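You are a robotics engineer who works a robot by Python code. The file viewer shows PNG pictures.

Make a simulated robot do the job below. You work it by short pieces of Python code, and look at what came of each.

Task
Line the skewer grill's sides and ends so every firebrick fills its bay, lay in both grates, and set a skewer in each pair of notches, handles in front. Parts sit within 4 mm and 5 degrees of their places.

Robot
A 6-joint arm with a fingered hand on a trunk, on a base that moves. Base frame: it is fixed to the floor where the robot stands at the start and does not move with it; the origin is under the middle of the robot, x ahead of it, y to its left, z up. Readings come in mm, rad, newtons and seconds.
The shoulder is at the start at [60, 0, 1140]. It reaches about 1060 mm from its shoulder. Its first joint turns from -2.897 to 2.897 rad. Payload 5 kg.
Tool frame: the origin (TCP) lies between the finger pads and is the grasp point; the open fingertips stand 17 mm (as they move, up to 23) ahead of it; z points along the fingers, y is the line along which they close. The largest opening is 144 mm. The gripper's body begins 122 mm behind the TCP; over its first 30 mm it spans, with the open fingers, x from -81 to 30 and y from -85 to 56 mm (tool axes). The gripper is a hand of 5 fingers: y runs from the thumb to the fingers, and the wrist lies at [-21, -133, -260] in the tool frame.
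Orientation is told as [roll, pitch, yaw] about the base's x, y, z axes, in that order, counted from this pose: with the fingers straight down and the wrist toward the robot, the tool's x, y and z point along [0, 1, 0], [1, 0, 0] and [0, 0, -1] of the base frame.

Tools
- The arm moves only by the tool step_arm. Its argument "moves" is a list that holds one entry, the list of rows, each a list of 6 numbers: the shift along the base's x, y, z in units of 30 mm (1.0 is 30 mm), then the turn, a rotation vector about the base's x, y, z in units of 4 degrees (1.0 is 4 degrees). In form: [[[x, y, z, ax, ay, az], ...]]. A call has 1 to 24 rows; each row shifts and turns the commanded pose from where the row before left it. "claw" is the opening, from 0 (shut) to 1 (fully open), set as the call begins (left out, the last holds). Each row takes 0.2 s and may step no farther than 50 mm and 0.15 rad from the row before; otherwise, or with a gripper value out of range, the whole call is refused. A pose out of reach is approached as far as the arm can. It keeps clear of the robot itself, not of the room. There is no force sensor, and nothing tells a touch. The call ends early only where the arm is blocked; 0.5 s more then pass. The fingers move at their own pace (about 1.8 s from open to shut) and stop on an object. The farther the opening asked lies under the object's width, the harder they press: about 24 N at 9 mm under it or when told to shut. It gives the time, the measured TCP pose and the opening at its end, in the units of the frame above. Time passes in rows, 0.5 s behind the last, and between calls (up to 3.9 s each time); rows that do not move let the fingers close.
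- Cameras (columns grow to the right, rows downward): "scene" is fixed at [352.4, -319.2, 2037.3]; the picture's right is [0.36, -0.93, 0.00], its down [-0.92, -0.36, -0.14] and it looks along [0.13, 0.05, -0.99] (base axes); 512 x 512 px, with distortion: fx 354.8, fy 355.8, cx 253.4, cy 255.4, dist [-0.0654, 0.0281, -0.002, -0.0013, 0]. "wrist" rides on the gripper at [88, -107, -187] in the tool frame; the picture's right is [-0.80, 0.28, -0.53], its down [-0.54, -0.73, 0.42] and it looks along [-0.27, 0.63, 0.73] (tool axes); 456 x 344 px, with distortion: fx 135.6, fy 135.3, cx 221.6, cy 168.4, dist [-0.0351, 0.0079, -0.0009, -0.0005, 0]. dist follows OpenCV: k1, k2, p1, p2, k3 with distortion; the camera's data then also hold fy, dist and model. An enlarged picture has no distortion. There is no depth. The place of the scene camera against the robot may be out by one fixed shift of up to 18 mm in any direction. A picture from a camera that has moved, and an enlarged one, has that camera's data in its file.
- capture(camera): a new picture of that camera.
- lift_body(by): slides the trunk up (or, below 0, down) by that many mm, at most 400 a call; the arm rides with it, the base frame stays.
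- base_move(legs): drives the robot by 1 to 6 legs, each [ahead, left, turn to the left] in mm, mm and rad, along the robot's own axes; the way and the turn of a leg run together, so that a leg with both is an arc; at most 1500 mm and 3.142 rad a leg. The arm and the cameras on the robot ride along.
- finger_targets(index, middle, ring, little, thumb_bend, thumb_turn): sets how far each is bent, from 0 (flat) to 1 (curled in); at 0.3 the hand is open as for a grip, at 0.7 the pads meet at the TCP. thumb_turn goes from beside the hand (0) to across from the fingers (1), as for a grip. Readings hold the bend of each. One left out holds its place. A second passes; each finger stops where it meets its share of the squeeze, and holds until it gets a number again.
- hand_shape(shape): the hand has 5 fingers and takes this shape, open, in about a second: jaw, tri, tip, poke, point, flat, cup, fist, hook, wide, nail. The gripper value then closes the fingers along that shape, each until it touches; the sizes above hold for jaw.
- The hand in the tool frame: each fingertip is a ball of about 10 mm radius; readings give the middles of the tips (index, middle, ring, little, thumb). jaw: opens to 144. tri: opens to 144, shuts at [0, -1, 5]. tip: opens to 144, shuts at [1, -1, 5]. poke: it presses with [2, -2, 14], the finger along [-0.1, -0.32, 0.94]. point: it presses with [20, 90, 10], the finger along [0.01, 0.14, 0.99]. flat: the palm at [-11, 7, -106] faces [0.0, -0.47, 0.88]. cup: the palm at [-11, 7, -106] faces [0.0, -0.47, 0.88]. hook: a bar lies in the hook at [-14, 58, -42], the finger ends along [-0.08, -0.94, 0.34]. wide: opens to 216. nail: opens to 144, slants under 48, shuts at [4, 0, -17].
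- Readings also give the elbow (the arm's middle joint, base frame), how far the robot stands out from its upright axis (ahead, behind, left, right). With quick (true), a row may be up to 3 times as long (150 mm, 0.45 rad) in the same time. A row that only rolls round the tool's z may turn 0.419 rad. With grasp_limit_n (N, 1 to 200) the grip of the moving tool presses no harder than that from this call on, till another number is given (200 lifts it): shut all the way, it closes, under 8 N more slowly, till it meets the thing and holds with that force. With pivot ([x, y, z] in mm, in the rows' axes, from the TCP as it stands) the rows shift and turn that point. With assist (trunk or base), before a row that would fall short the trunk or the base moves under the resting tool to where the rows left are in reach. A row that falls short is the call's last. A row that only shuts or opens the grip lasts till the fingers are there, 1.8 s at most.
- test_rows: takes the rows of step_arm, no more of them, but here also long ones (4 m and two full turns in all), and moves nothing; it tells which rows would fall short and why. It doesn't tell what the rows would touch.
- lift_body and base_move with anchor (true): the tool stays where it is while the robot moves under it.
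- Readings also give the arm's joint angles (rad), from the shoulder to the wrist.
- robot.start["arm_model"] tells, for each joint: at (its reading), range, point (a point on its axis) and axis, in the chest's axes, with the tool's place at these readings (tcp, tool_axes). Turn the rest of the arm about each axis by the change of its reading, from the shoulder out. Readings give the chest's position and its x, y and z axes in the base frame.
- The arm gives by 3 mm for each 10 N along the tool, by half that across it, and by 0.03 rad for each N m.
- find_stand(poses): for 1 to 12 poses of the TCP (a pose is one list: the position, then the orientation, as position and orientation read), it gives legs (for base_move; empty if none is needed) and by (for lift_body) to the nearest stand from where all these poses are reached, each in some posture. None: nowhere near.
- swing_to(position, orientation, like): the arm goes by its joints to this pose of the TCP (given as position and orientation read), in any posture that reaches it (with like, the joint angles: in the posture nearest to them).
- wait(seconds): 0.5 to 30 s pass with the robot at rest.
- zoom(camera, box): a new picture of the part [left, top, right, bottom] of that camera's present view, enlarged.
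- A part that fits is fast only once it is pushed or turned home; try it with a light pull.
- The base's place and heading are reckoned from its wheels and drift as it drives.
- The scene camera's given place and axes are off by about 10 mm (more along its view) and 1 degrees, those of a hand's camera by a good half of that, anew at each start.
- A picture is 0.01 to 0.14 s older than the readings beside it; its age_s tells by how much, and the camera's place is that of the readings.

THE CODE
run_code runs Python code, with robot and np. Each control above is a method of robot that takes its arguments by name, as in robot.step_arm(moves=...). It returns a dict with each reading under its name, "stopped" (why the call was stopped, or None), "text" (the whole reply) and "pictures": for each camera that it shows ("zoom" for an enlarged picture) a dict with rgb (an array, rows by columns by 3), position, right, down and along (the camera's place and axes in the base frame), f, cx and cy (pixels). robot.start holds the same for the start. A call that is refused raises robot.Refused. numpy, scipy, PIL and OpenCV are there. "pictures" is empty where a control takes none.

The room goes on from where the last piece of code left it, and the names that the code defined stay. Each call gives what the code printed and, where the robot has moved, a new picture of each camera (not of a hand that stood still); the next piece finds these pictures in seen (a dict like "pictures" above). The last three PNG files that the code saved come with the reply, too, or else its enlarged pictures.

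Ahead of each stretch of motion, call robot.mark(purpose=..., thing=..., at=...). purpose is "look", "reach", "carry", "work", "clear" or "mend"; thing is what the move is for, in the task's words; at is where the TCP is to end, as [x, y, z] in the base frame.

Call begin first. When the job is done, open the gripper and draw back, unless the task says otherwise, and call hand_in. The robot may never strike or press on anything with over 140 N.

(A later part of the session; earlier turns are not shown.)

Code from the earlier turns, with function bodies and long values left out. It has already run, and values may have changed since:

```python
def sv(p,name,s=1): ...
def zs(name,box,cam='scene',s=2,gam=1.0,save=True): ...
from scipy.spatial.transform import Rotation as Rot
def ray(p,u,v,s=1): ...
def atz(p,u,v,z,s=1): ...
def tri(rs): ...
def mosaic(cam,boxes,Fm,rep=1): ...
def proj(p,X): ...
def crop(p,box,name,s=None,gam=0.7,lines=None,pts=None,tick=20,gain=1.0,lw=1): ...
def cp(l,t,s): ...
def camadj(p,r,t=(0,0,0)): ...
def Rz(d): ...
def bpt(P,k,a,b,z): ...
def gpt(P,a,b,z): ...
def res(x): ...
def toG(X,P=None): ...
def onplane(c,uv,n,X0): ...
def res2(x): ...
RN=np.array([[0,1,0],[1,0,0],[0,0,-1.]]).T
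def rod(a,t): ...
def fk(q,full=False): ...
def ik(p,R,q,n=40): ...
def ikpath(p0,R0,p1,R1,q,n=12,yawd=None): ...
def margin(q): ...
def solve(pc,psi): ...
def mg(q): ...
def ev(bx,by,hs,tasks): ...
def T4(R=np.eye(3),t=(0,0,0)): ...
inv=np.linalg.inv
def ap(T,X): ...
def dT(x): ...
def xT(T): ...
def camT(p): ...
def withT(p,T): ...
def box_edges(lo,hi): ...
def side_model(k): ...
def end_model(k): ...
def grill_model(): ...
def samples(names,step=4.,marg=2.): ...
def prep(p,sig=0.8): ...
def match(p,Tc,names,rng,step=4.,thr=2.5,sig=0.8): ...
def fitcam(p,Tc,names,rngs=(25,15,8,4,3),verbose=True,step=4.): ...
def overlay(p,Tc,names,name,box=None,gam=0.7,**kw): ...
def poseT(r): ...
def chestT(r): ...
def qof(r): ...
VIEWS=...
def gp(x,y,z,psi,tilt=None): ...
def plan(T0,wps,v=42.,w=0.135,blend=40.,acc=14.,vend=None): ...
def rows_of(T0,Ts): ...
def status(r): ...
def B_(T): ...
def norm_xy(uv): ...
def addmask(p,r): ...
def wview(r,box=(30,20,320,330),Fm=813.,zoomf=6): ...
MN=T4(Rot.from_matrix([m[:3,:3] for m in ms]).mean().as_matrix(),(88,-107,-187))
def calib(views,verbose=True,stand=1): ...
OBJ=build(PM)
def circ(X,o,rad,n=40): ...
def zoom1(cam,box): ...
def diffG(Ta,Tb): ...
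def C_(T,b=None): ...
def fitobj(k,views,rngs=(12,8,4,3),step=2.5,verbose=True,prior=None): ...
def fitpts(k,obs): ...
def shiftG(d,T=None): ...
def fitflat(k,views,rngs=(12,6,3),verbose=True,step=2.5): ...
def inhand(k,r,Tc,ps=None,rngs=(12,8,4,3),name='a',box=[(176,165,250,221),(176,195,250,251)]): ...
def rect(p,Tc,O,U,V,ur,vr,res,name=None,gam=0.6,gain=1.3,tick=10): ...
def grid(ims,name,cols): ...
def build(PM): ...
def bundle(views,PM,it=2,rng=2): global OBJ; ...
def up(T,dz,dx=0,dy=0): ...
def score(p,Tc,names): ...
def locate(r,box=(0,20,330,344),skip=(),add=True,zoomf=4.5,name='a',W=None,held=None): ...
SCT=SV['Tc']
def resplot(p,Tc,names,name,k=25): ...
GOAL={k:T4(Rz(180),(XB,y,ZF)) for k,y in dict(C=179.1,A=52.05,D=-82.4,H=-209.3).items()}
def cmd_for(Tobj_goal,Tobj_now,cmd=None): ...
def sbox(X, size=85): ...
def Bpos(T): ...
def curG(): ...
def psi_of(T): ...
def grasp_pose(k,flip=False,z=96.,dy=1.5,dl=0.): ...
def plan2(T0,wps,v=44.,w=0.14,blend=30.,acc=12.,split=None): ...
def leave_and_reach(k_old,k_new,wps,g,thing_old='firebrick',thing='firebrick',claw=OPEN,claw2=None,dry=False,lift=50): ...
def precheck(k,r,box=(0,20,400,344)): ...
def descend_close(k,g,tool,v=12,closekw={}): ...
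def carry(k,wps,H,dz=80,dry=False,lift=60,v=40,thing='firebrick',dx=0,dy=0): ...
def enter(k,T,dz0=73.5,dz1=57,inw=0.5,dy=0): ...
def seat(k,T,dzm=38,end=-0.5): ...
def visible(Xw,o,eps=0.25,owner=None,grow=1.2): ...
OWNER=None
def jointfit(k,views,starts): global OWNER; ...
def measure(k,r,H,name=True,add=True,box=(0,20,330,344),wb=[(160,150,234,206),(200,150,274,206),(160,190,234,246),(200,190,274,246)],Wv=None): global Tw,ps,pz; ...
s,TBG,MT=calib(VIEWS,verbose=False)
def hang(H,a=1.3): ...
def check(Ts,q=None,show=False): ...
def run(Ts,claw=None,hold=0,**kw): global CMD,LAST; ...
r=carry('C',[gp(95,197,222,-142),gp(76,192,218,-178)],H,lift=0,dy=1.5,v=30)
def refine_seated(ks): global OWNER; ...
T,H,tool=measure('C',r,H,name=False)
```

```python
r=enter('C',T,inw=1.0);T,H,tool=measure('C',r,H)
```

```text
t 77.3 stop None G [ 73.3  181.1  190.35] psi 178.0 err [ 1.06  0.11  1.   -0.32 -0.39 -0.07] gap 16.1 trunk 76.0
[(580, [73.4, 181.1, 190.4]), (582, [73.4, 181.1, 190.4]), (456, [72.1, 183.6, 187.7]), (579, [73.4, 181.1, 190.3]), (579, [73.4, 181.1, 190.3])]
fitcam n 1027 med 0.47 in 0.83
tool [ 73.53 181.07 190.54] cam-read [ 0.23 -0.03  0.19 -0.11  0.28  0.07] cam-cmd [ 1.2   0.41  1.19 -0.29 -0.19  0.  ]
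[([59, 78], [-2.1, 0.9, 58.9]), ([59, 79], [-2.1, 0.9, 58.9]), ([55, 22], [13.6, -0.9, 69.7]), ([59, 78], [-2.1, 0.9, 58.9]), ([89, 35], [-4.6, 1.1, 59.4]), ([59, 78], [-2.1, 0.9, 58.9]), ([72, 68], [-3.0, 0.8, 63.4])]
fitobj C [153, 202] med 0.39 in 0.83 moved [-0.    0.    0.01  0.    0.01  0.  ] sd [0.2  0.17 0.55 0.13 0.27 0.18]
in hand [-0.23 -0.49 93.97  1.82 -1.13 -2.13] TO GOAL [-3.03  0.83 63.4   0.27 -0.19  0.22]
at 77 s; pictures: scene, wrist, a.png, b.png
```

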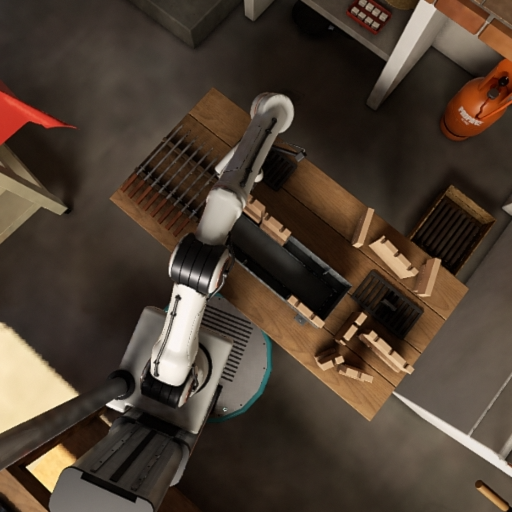

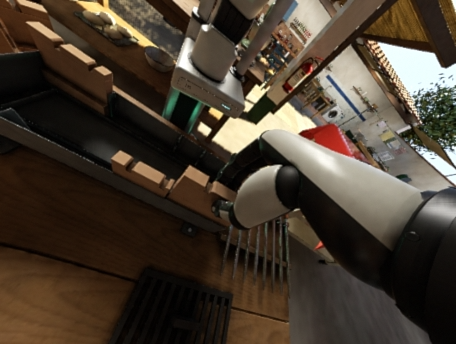

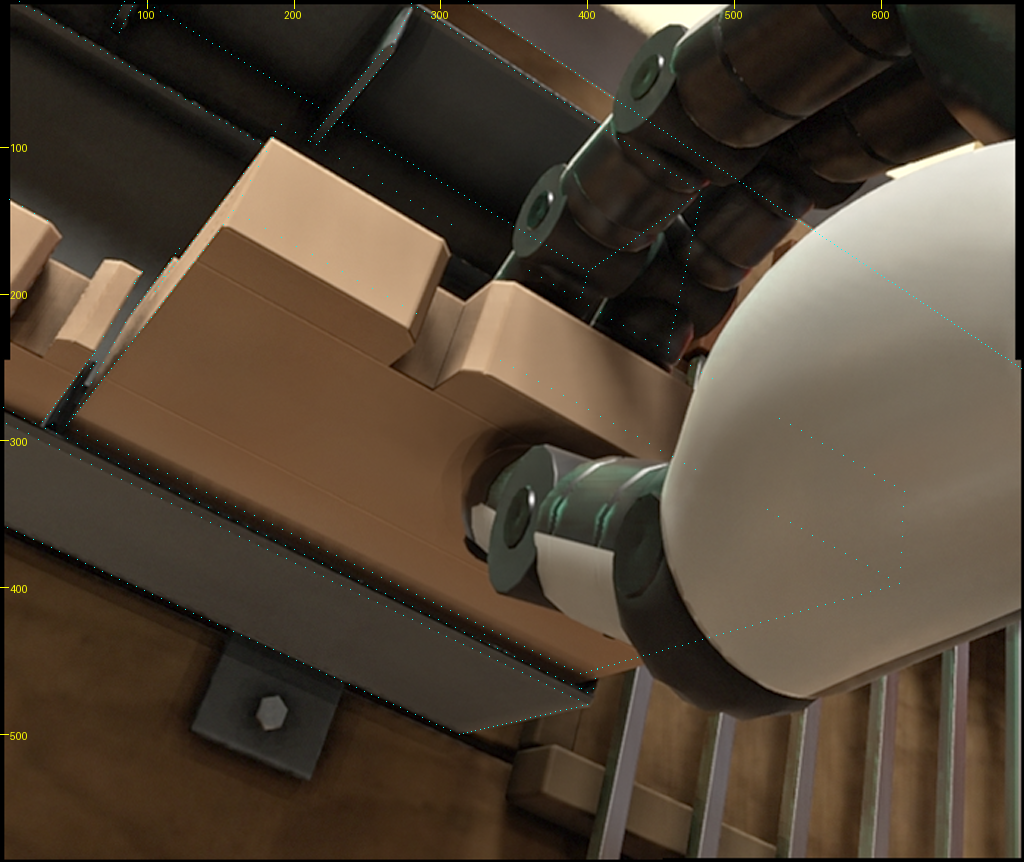

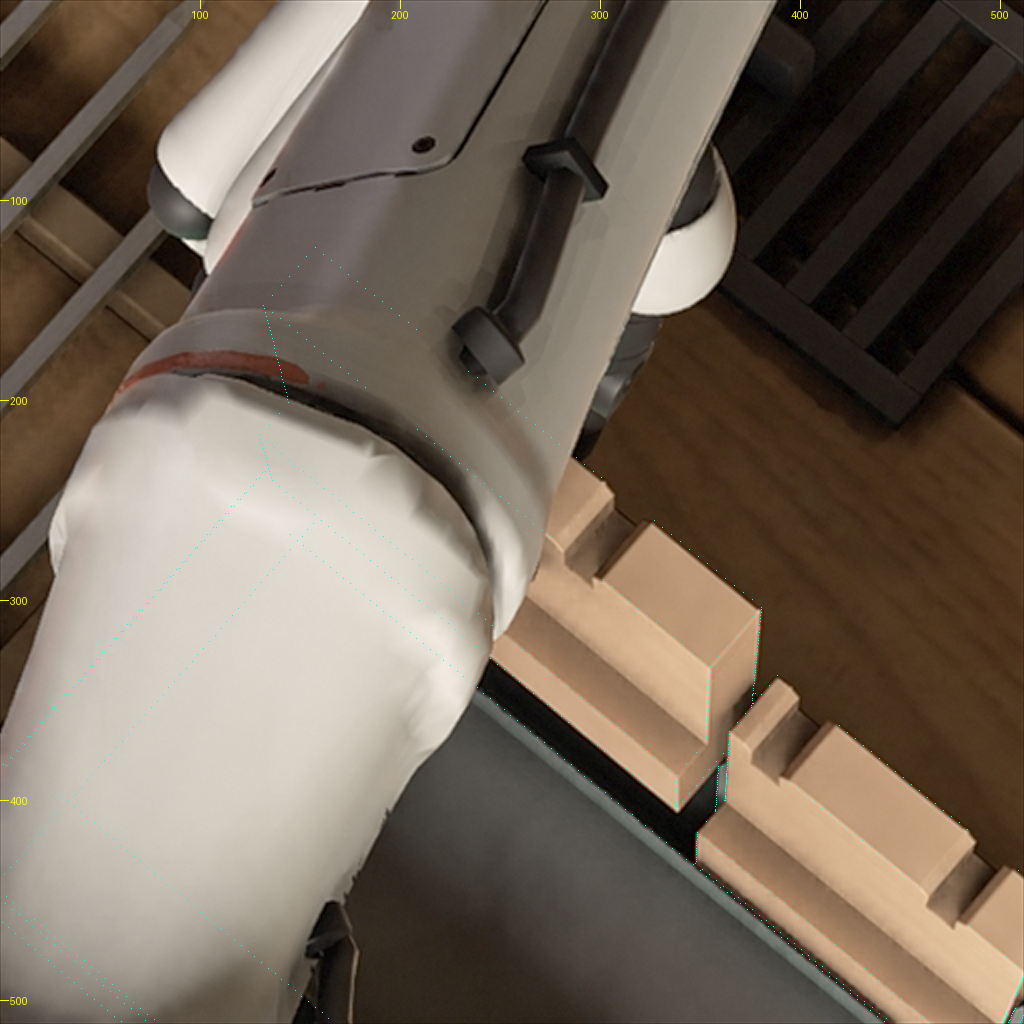

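```python
def jointfit(k,views,starts,follow=False):
    global OWNER
    OWNER=k;out=[]
    try:
        for T0,rn in starts:
            OBJ[k]['T']=T0.copy()
            if rn[0]>9: fitobj(k,views[:1],rngs=rn[:2],verbose=False);rn=rn[2:]
            T=fitobj(k,views,rngs=rn,verbose=False);out.append(([score(p,Tc,[k]) for p,Tc in views],T.copy()))
        dev=lambda T:np.linalg.norm(ap(T,[[0,0,0],[0,0,90]])-ap(starts[0][0],[[0,0,0],[0,0,90]]),axis=1).max()
        best=max(out,key=lambda a:sum(a[0])*(1-(0.05 if FOLLOW else 0.01)*dev(a[1])));print([(np.round(s).astype(int).tolist(),(T[:3,3]-GOAL[k][:3,3]).round(1).tolist()) for s,T in out])
        OBJ[k]['T']=best[1];T=fitobj(k,views,rngs=(2,))
    finally: OWNER=None
    return T
_measure=measure
def measure(k,r,H,follow=False,**kw):
    global FOLLOW
    FOLLOW=follow;return _measure(k,r,H,**kw)
Hprev=T4(Rot.from_rotvec(np.radians([1.85,-0.92,-1.69])).as_matrix(),(0.13,-2.0,97.52))@T4(RN)
T,H,tool=measure('C',r,Hprev,follow=True,Wv=(None,tool@MT,tool),name=False)
r=seat('C',T);T,H,tool=measure('C',r,H,follow=True)
```

```text
[([58, 80], [-2.1, 0.9, 58.8]), ([58, 80], [-2.2, 0.9, 58.8]), ([54, 23], [12.9, -0.8, 69.4]), ([58, 80], [-2.2, 0.9, 58.8]), ([75, 40], [-3.6, 1.0, 61.7]), ([58, 80], [-2.1, 0.9, 58.8]), ([88, 33], [-4.6, 1.1, 59.4])]
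fitobj C [121, 207] med 0.28 in 0.89 moved [ 0.02 -0.   -0.02 -0.    0.01  0.03] sd [0.35 0.17 0.45 0.12 0.22 0.21]
in hand [-0.37 -1.51 98.52  2.13 -1.17 -2.09] TO GOAL [-2.14  0.87 58.83  0.31 -0.5   0.18]
t 79.4 stop None G [ 77.45 181.29 132.35] psi 178.0 err [ 2.33  0.25  2.34 -0.35 -0.09  0.13] gap 15.8 trunk 76.0
[(446, [76.0, 180.5, 131.8]), (444, [75.9, 180.5, 131.7]), (188, [73.3, 184.7, 129.2]), (444, [75.9, 180.5, 131.7]), (445, [75.9, 180.5, 131.7])]
fitcam n 700 med 0.31 in 0.8
tool [ 76.   180.48 131.83] cam-read [-1.45 -0.81 -0.51 -0.06 -0.13  0.05] cam-cmd [ 0.68  0.17  1.82 -0.36 -0.33  0.18]
[([39, 56], [0.3, -0.2, 1.0]), ([39, 56], [0.3, -0.2, 1.0]), ([39, 12], [-72.3, 2.3, -20.1]), ([39, 56], [0.3, -0.2, 1.0]), ([39, 56], [0.3, -0.2, 1.0]), ([39, 56], [0.3, -0.2, 1.0]), ([39, 56], [0.3, -0.2, 1.0])]
fitobj C [65, 122] med 0.17 in 0.88 moved [ 0.  0. -0.  0. -0. -0.] sd [0.52 0.47 0.42 0.28 0.28 0.27]
in hand [-0.58 -2.04 97.61  1.74 -1.73 -2.14] TO GOAL [ 0.29 -0.16  1.02  0.5   0.24  0.2 ]
at 79 s; pictures: scene, wrist, a.png, b.png
```

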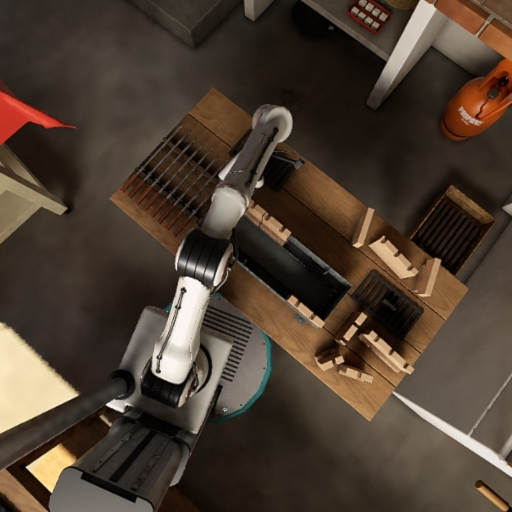

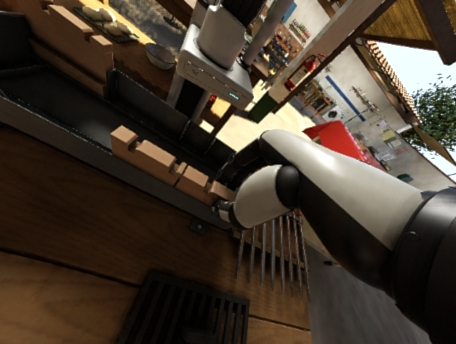

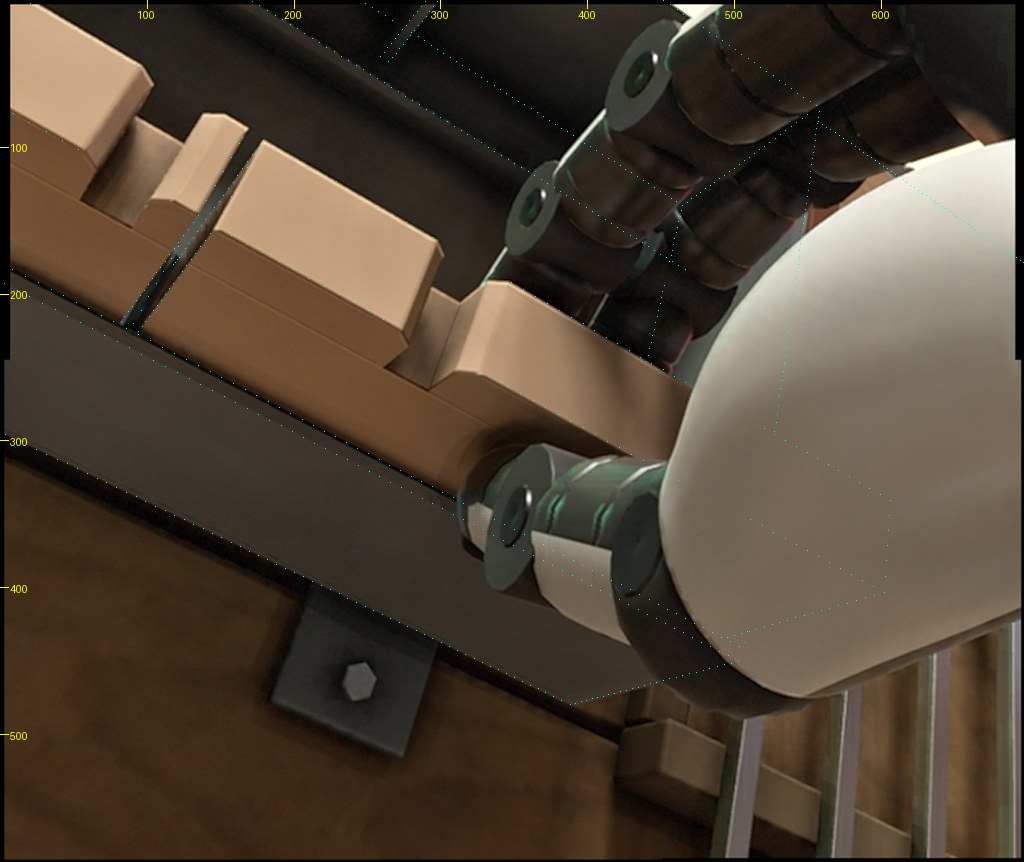

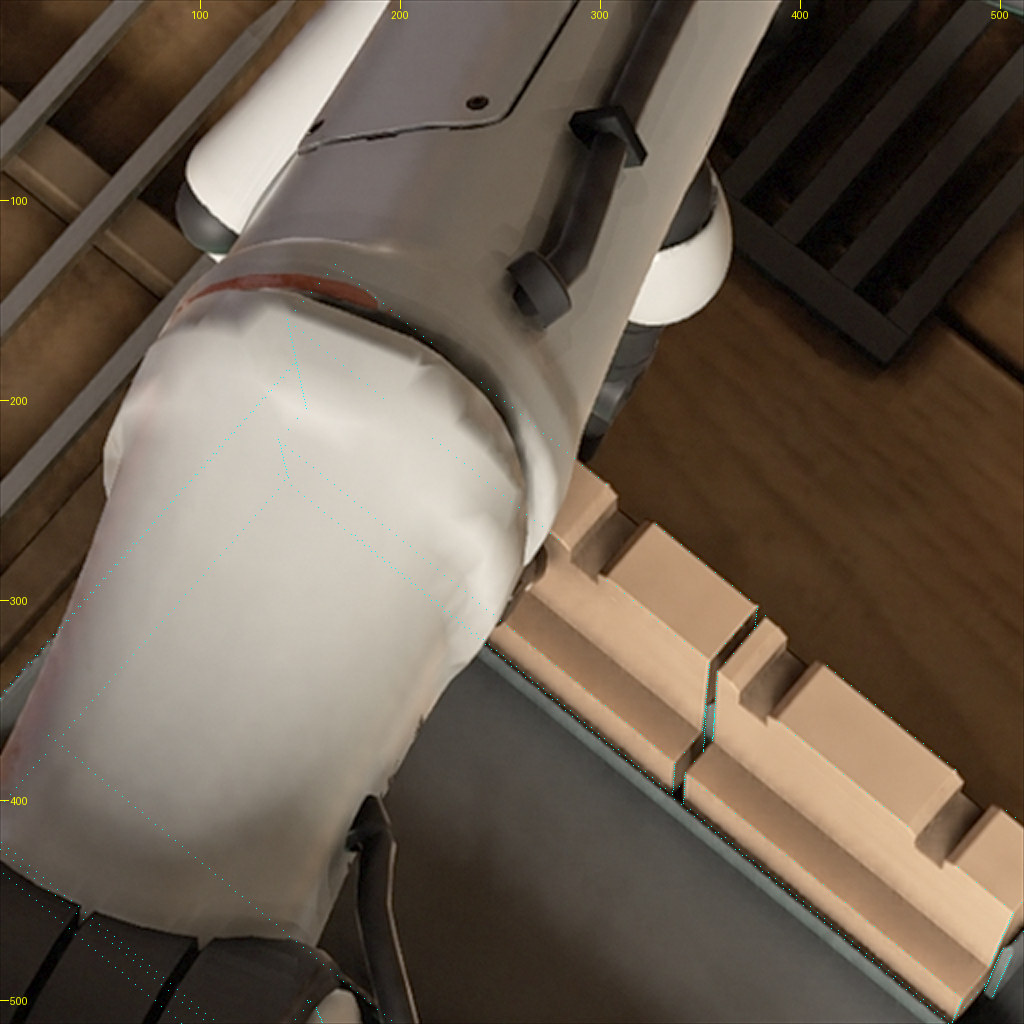

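```python
OBJ['C']['T']=GOAL['C'].copy()
g=grasp_pose('D',dy=0.5)
r=leave_and_reach('C','D',[gp(90,60,195,-125),gp(240,-280,185,-15),up(g,42)],g)
if r: refine_seated('ABC');tool=precheck('D',r)
```

```text
rows 30 ikerr 0.0002 elbow 1.07..1.77 J5 -1.11..0.33 J6 0.47..2.47 J7 -0.87..2.65 maxstep 0.44 
rows 4 ikerr 0.0000 elbow 1.38..1.39 J5 0.33..0.42 J6 0.49..0.57 J7 -0.93..-0.87 maxstep 0.03 
[6, 24]
t 82.4 stop None G [ 80.92 156.45 182.52] psi -171.2 err [ 2.51 -1.44 -0.43 -0.42 -0.44  0.02] gap 48.7 trunk 76.0
t 88.3 stop None G [ 258.37 -310.35  138.27] psi -7.6 err [ 1.84 -0.8  -0.07  0.42  0.48  0.02] gap 48.7 trunk 76.0
A 110 0.2 [0.63 0.33 0.   0.   0.   0.1 ]
B 86 0.24 [ 0.33 -0.85  0.    0.    0.   -0.48]
C 145 0.24 [ 0.19 -0.63  0.    0.    0.    0.04]
[(307, [259.8, -309.8, 138.7]), (307, [259.8, -309.8, 138.7]), (183, [261.3, -313.2, 136.3]), (307, [259.8, -309.8, 138.7]), (273, [259.9, -309.7, 138.3])]
fitcam n 407 med 0.18 in 0.9
tool [ 259.76 -309.84  138.75] cam-read [ 1.38  0.52  0.48 -0.07  0.1  -0.12] cam-cmd [ 3.38  0.36  0.41  0.18  0.69 -0.1 ]
fitflat D [218, 243] med 0.28 in 0.79 moved [-0.21  0.05 -0.05] at [ 256.99 -309.28    0.      0.      0.     -7.45]
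at 88 s; pictures: scene, wrist, a.png, b.png
```

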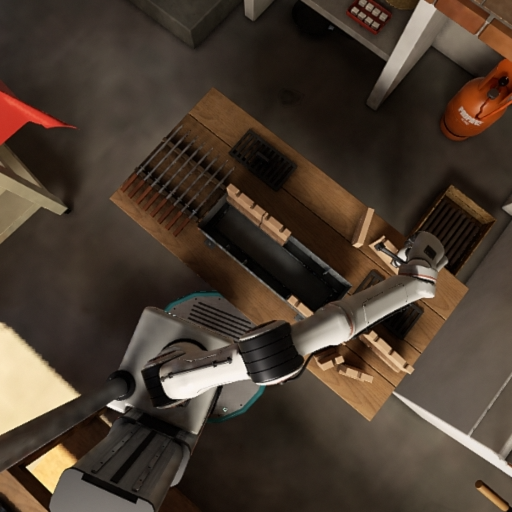

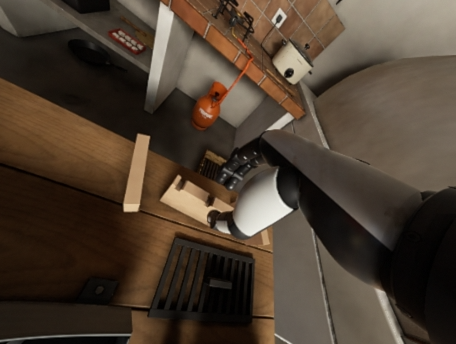

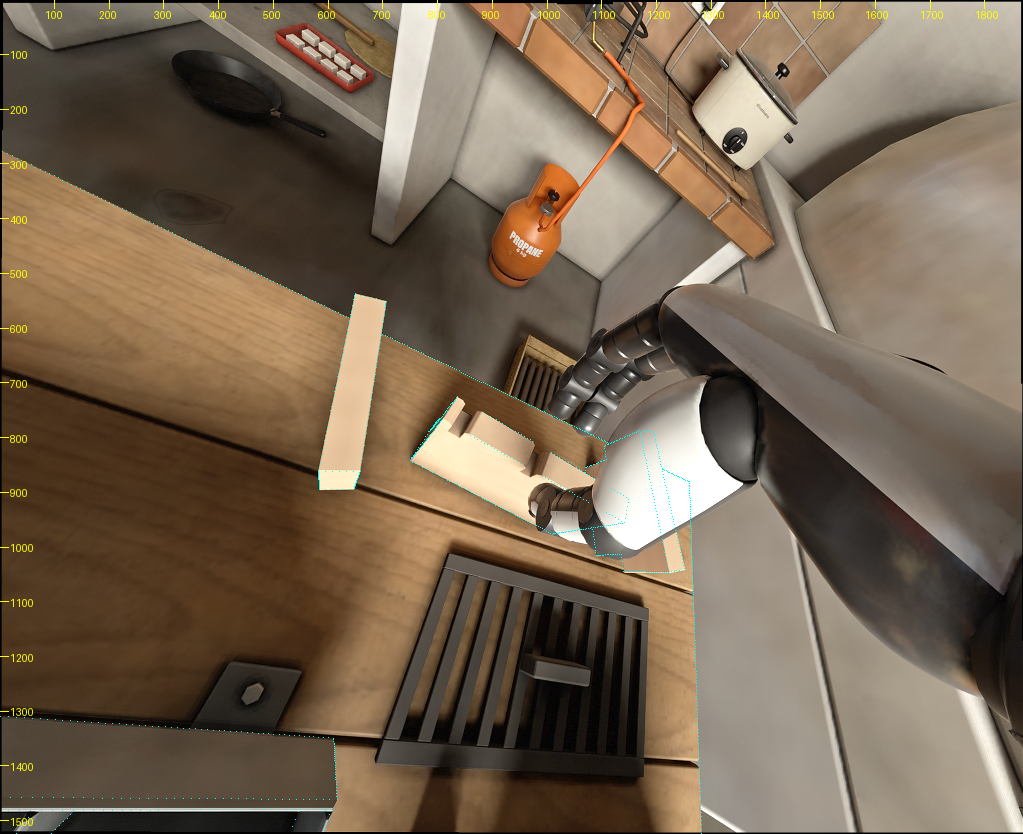

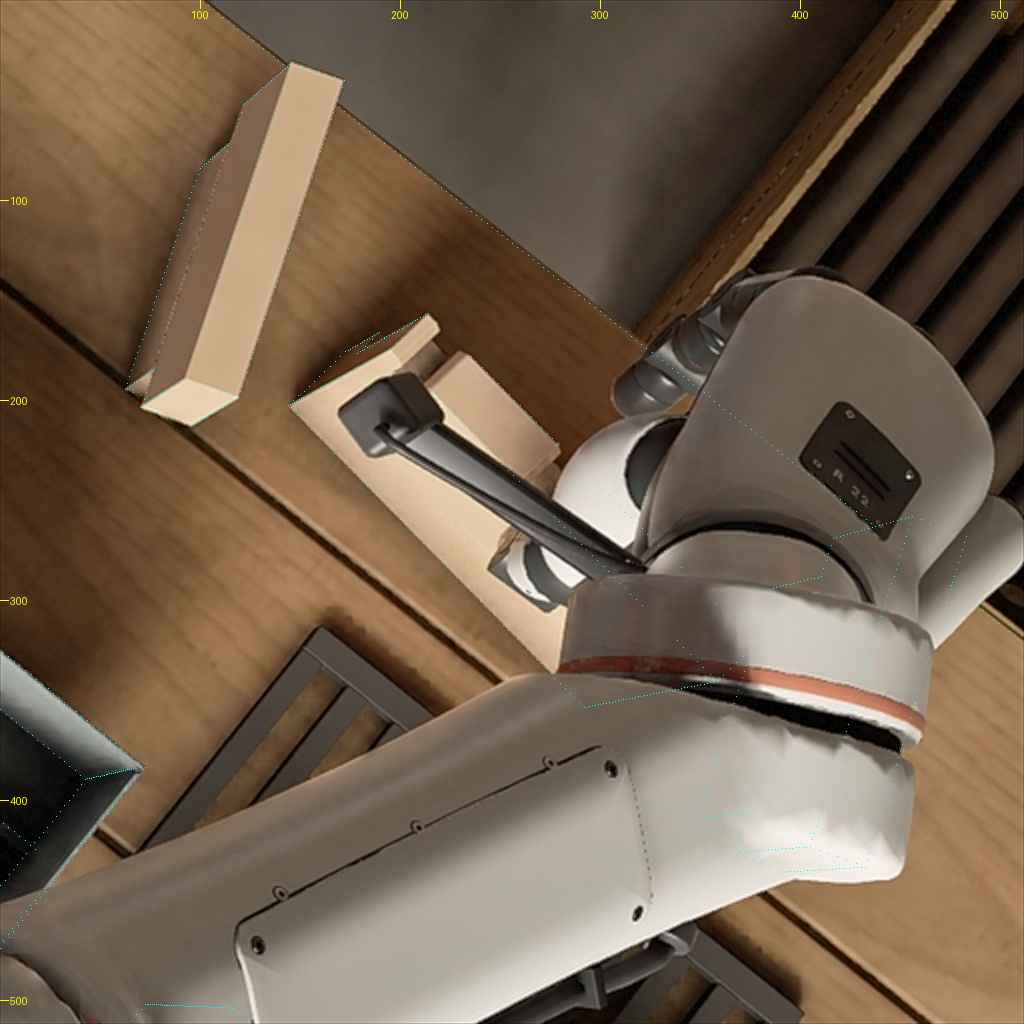

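```python
g=grasp_pose('D',dy=0.5);r,H=descend_close('D',g,tool)
if H is not None:
    H=hang(H,1.8);r=carry('D',[gp(130,-250,225,-65),gp(74,-130,226,-150),gp(74,-96,222,-180)],H,lift=115,dy=-1.0)
    if r: T,H,tool=measure('D',r,H)
```

```text
t 89.7 stop None G [ 254.42 -308.38   95.37] psi -7.0 err [ 1.62  0.72 -0.18  0.26  0.51  0.35] gap 48.7 trunk 76.0
fitflat D [256, 185] med 0.79 in 0.59 moved [-0.62 -0.41 -1.29] at [ 256.31 -309.61    0.      0.      0.     -8.74]
t 92.0 stop None G [ 255.19 -310.34   94.67] psi -7.1 err [ 1.72 -1.38 -0.88  0.31  0.36  0.24] gap 18.0 trunk 76.0
[[12.7, 18.4, 5.8], [-12.1, 18.1, 4.6], [-0.2, -17.3, 2.9]]
rows 34 ikerr 0.0002 elbow 1.23..1.81 J5 -1.13..0.47 J6 0.48..2.43 J7 -0.97..2.14 maxstep 0.35 
rows 9 ikerr 0.0001 elbow 1.23..1.30 J5 -0.98..-0.81 J6 2.17..2.43 J7 2.14..2.32 maxstep 0.03 
[17, 17]
clearance (np.float64(6.9), 'A', 33)
t 96.3 stop None G [ 119.02 -223.79  227.2 ] psi -83.8 err [ 1.82 -0.04  1.64  0.32 -0.17  0.3 ] gap 17.1 trunk 76.0
t 100.2 stop None G [ 76.55 -82.32 210.34] psi 179.8 err [ 2.43  1.28  0.81 -0.27 -0.08  0.05] gap 16.3 trunk 76.0
[(902, [76.4, -82.8, 211.0]), (902, [76.5, -82.8, 211.0]), (491, [76.9, -83.6, 208.3]), (902, [76.4, -82.8, 211.0]), (902, [76.4, -82.8, 211.0])]
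fitcam n 1533 med 0.4 in 0.79
tool [ 76.45 -82.82 211.03] cam-read [-0.1  -0.5   0.69  0.02 -0.12  0.04] cam-cmd [ 1.79  1.49  1.51 -0.21 -0.28  0.08]
[([87, 61], [1.7, -0.6, 77.8]), ([98, 54], [2.2, -0.6, 79.1]), ([98, 54], [2.2, -0.6, 79.1]), ([98, 55], [2.2, -0.6, 79.1]), ([98, 54], [2.2, -0.6, 79.1]), ([89, 29], [6.3, -0.9, 78.6]), ([98, 54], [2.2, -0.6, 79.1])]
fitobj D [194, 162] med 0.21 in 0.83 moved [ 0. -0. -0. -0.  0.  0.] sd [0.14 0.14 0.3  0.11 0.1  0.11]
in hand [-0.27 -2.72 98.68  1.97  0.11 -0.3 ] TO GOAL [ 2.21 -0.64 79.12 -0.39 -0.46  0.14]
at 100 s; pictures: scene, wrist, a.png, b.png
```

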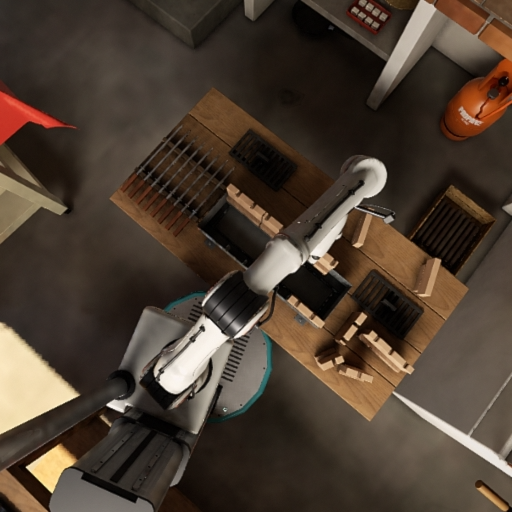

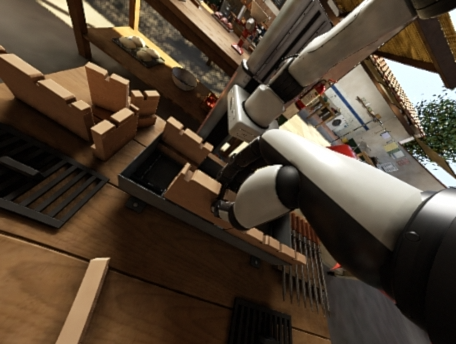

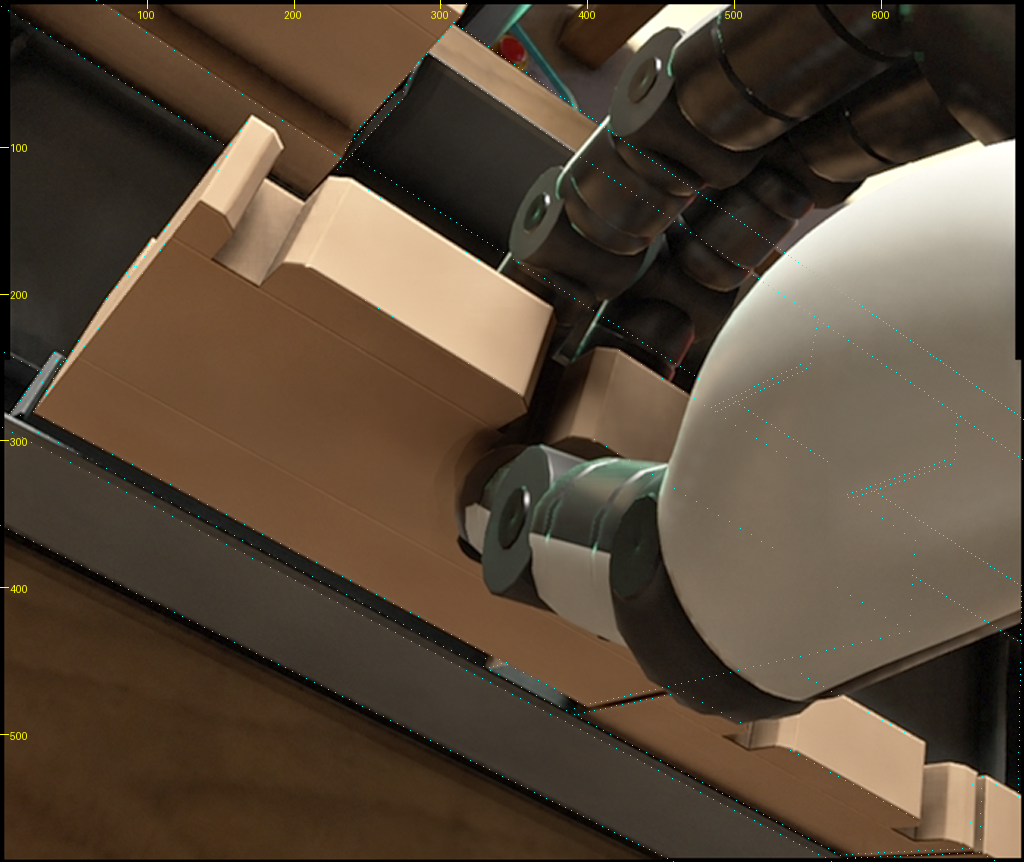

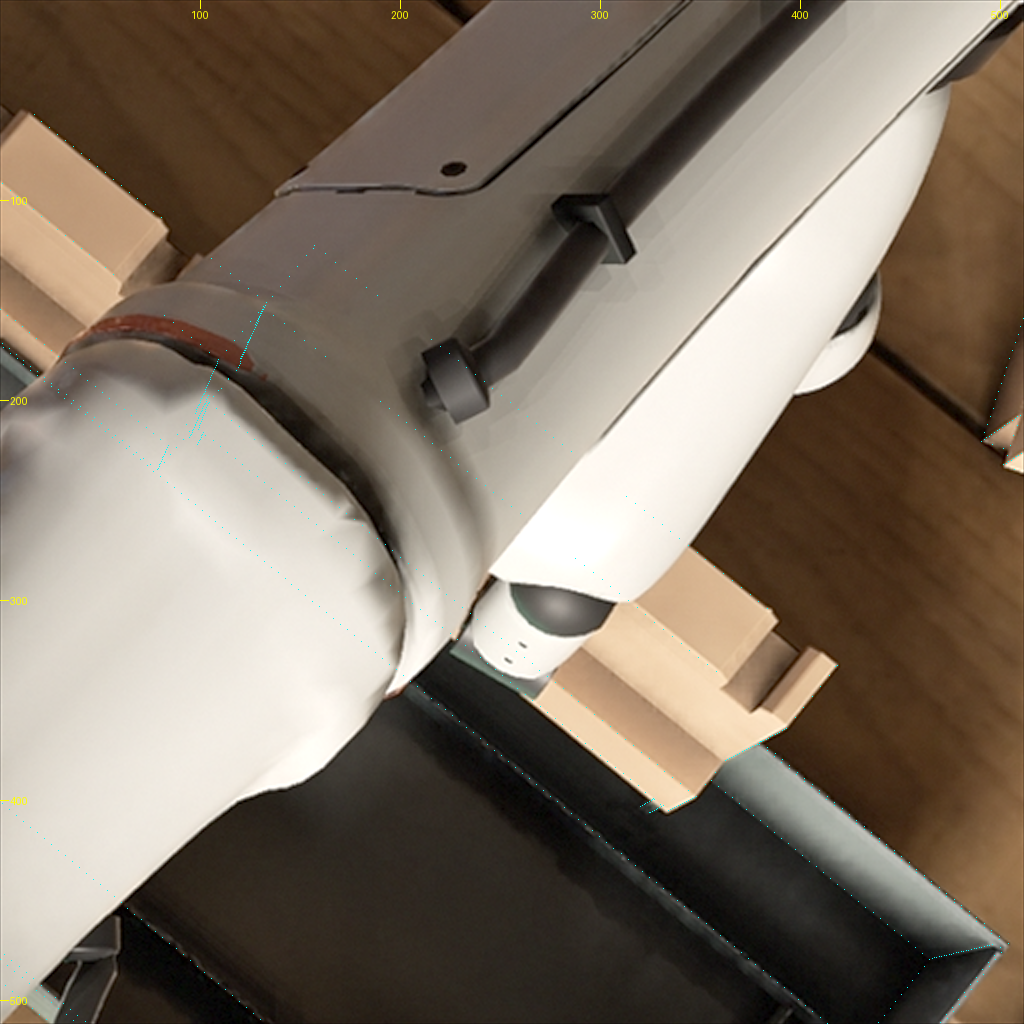

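```python
def insert(k,T,H,inw=0.4,dy=0.,end=0.0):
    r=enter(k,T,inw=inw,dy=dy);T2,H2,tool=measure(k,r,H,follow=True)
    d=diffG(T2,GOAL[k]);sl=xT(inv(H)@H2)
    if d[2]>63 or np.abs(d[:2]).max()>2.8 or np.abs(d[3:]).max()>1.6 or abs(sl[2])>3.6: print('NOT seated',d,sl);return r,T2,H2,tool,False
    r=seat(k,T2,end=end);T3,H3,tool=measure(k,r,H2,follow=True);return r,T3,H3,tool,True
r,T,H,tool,ok=insert('D',T,H,inw=0.2)
```

```text
t 101.7 stop None G [ 74.33 -82.95 187.44] psi 179.8 err [ 1.68  0.88  0.03 -0.28 -0.32  0.17] gap 16.3 trunk 76.0
[(921, [75.0, -82.9, 187.6]), (921, [75.0, -82.9, 187.6]), (338, [73.1, -81.3, 188.8]), (921, [75.0, -82.9, 187.6]), (921, [75.0, -82.9, 187.6])]
fitcam n 1441 med 0.35 in 0.85
tool [ 75.   -82.91 187.55] cam-read [ 0.67  0.04  0.12 -0.1  -0.03  0.08] cam-cmd [ 1.98  1.42  0.15 -0.26 -0.42  0.25]
[([63, 65], [-0.4, -0.6, 57.0]), ([63, 65], [-0.4, -0.6, 57.0]), ([30, 16], [-3.8, -2.0, 48.9]), ([63, 65], [-0.4, -0.6, 57.0]), ([63, 65], [-0.4, -0.6, 57.0]), ([63, 65], [-0.4, -0.6, 57.0]), ([63, 65], [-0.4, -0.6, 57.0])]
fitobj D [121, 158] med 0.15 in 0.86 moved [-0.   -0.    0.01 -0.   -0.   -0.  ] sd [0.36 0.14 0.39 0.11 0.2  0.25]
in hand [ 0.21 -2.1  97.34  1.34  0.33 -0.58] TO GOAL [-0.37 -0.61 57.   -0.26  0.49  0.45]
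t 103.6 stop None G [ 75.43 -81.57 131.44] psi 179.3 err [ 3.56  1.5   1.04 -0.15 -0.03  0.15] gap 16.1 trunk 76.0
[(781, [74.6, -82.4, 131.2]), (781, [74.6, -82.4, 131.2]), (245, [71.7, -80.6, 128.9]), (781, [74.6, -82.4, 131.2]), (781, [74.6, -82.4, 131.2])]
fitcam n 1252 med 0.36 in 0.83
tool [ 74.59 -82.41 131.22] cam-read [-0.84 -0.84 -0.22 -0.14 -0.11 -0.02] cam-cmd [ 2.05  1.73  0.83 -0.28 -0.18  0.12]
[([31, 39], [-0.4, 0.7, 0.6]), ([32, 38], [-0.4, 0.7, 0.6]), ([48, 6], [-72.3, 5.0, -18.9]), ([32, 37], [-0.3, 0.7, 0.6]), ([32, 32], [-6.6, 0.8, 0.6]), ([31, 38], [-0.4, 0.7, 0.6]), ([33, 32], [-6.7, 0.7, 0.6])]
fitobj D [63, 112] med 0.33 in 0.87 moved [-0.    0.02 -0.01  0.01  0.    0.  ] sd [0.69 0.52 0.51 0.3  0.36 0.32]
in hand [-0.19 -2.08 97.43  1.37  0.07 -1.1 ] TO GOAL [-0.35  0.71  0.57  0.25  0.2   0.4 ]
at 104 s; pictures: scene, wrist, a.png, b.png
```

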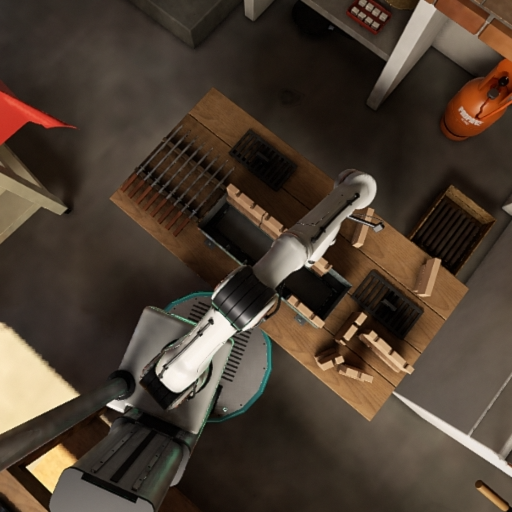

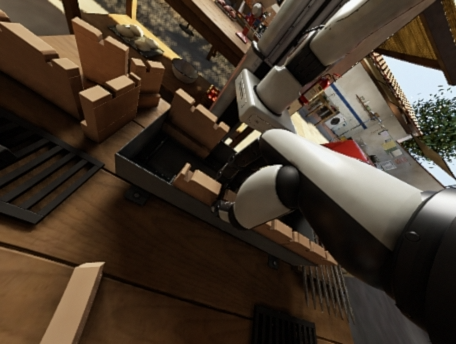

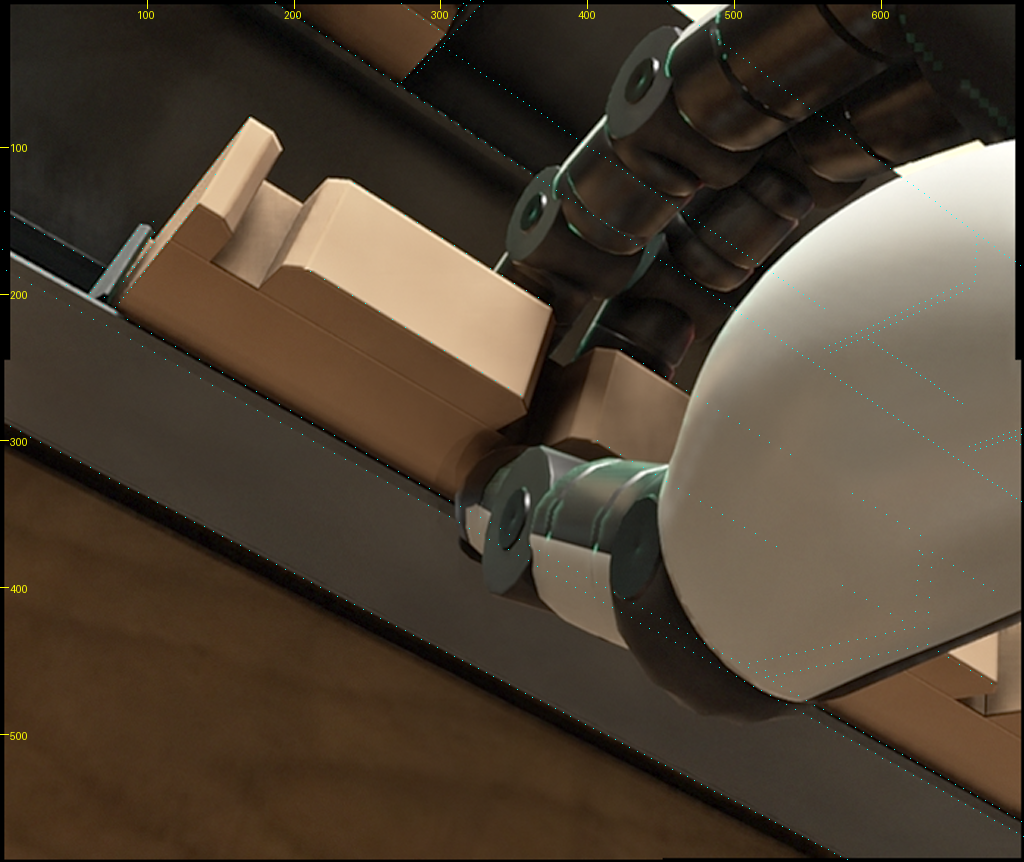

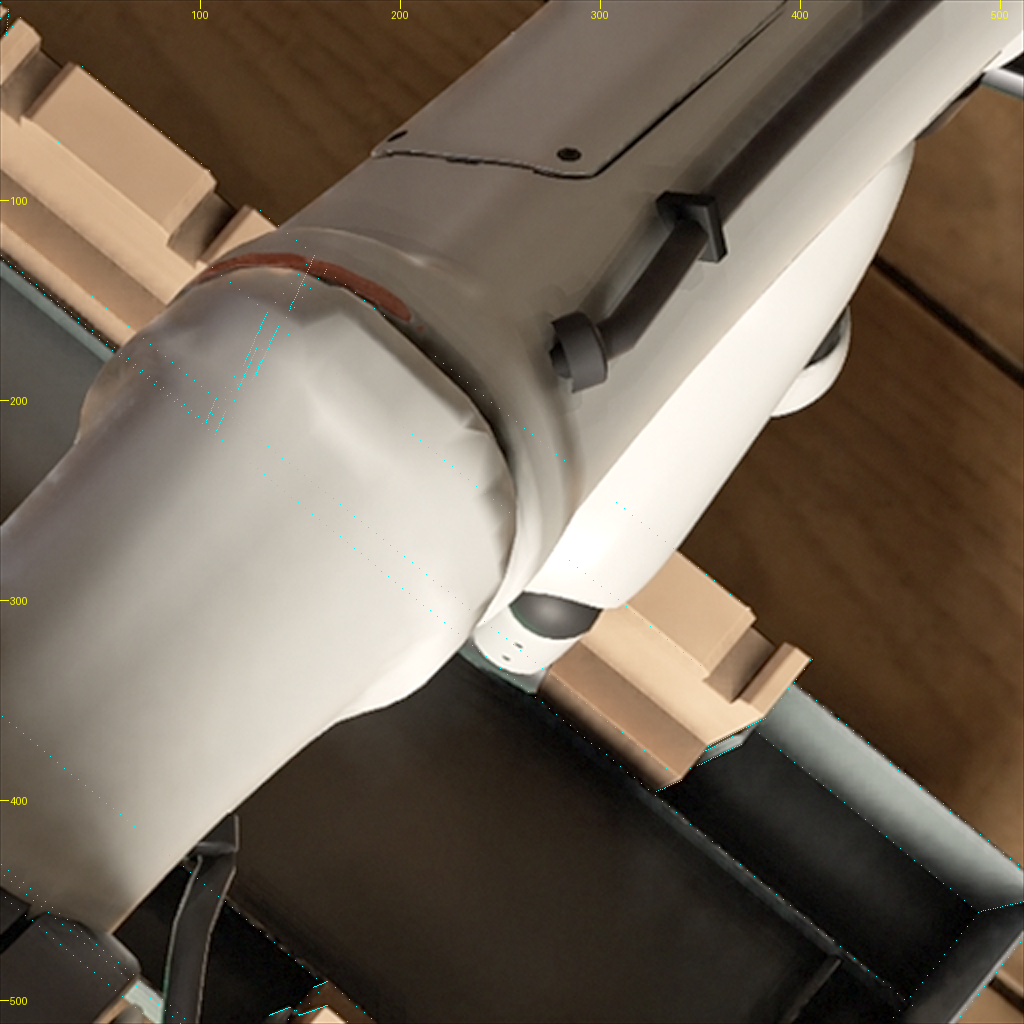

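```python
s,TBG,MT=calib(VIEWS,verbose=False);TGB=inv(TBG);print(xT(inv(MN)@MT),s)
BIAS=np.mean([diffG(v['Tc']@inv(MT),TGB@v['cmd']) for v in VIEWS[-7:]],0);BIAS[3:]=0;print(BIAS)
OBJ['D']['T']=GOAL['D'].copy()
g=grasp_pose('F',flip=True,dy=0.5);print(psi_of(g))
r=leave_and_reach('D','F',[gp(50,-200,195,-125),gp(2,-455,185,-12),up(g,42)],g)
if r: refine_seated('ABD');tool=precheck('F',r)
```

```text
[-0.33  1.23 -3.12  0.18  0.01 -0.03] 1.0009103668505013
[2.14 0.86 0.77 0.   0.   0.  ]
-3.047866590378363
rows 30 ikerr 0.0002 elbow 1.27..2.08 J5 -1.10..0.63 J6 0.33..2.31 J7 -1.77..2.31 maxstep 0.62 
rows 4 ikerr 0.0000 elbow 1.68..1.70 J5 0.63..0.72 J6 0.78..0.84 J7 -1.85..-1.77 maxstep 0.03 
[6, 24]
t 106.4 stop None G [  70.5  -106.04  185.5 ] psi -169.6 err [ 3.03 -0.02  1.94 -0.06 -0.15  0.27] gap 48.0 trunk 76.0
t 112.5 stop None G [   0.19 -472.99  135.33] psi -2.8 err [ 2.61  0.1  -1.9   0.33  0.31  0.2 ] gap 48.0 trunk 76.0
A 108 0.26 [0.63 0.36 0.   0.   0.   0.07]
B 120 0.26 [ 0.13 -0.81  0.    0.    0.   -0.63]
D 140 0.38 [ 0.56  0.4   0.    0.    0.   -0.29]
[(749, [1.6, -473.0, 136.5]), (823, [1.2, -472.9, 134.9]), (279, [3.7, -476.8, 136.6]), (824, [1.2, -472.9, 134.9]), (823, [1.2, -472.9, 134.9])]
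fitcam n 1234 med 0.33 in 0.87
tool [   1.23 -472.91  134.86] cam-read [ 1.04  0.08 -0.47  0.05 -0.23 -0.17] cam-cmd [ 3.48  1.01 -2.37  0.26  0.17  0.03]
fitflat F [296, 309] med 0.23 in 0.86 moved [ 0.19 -0.23 -0.03] at [   0.21 -472.85    0.      0.      0.    176.93]
at 113 s; pictures: scene, wrist, a.png, b.png
```

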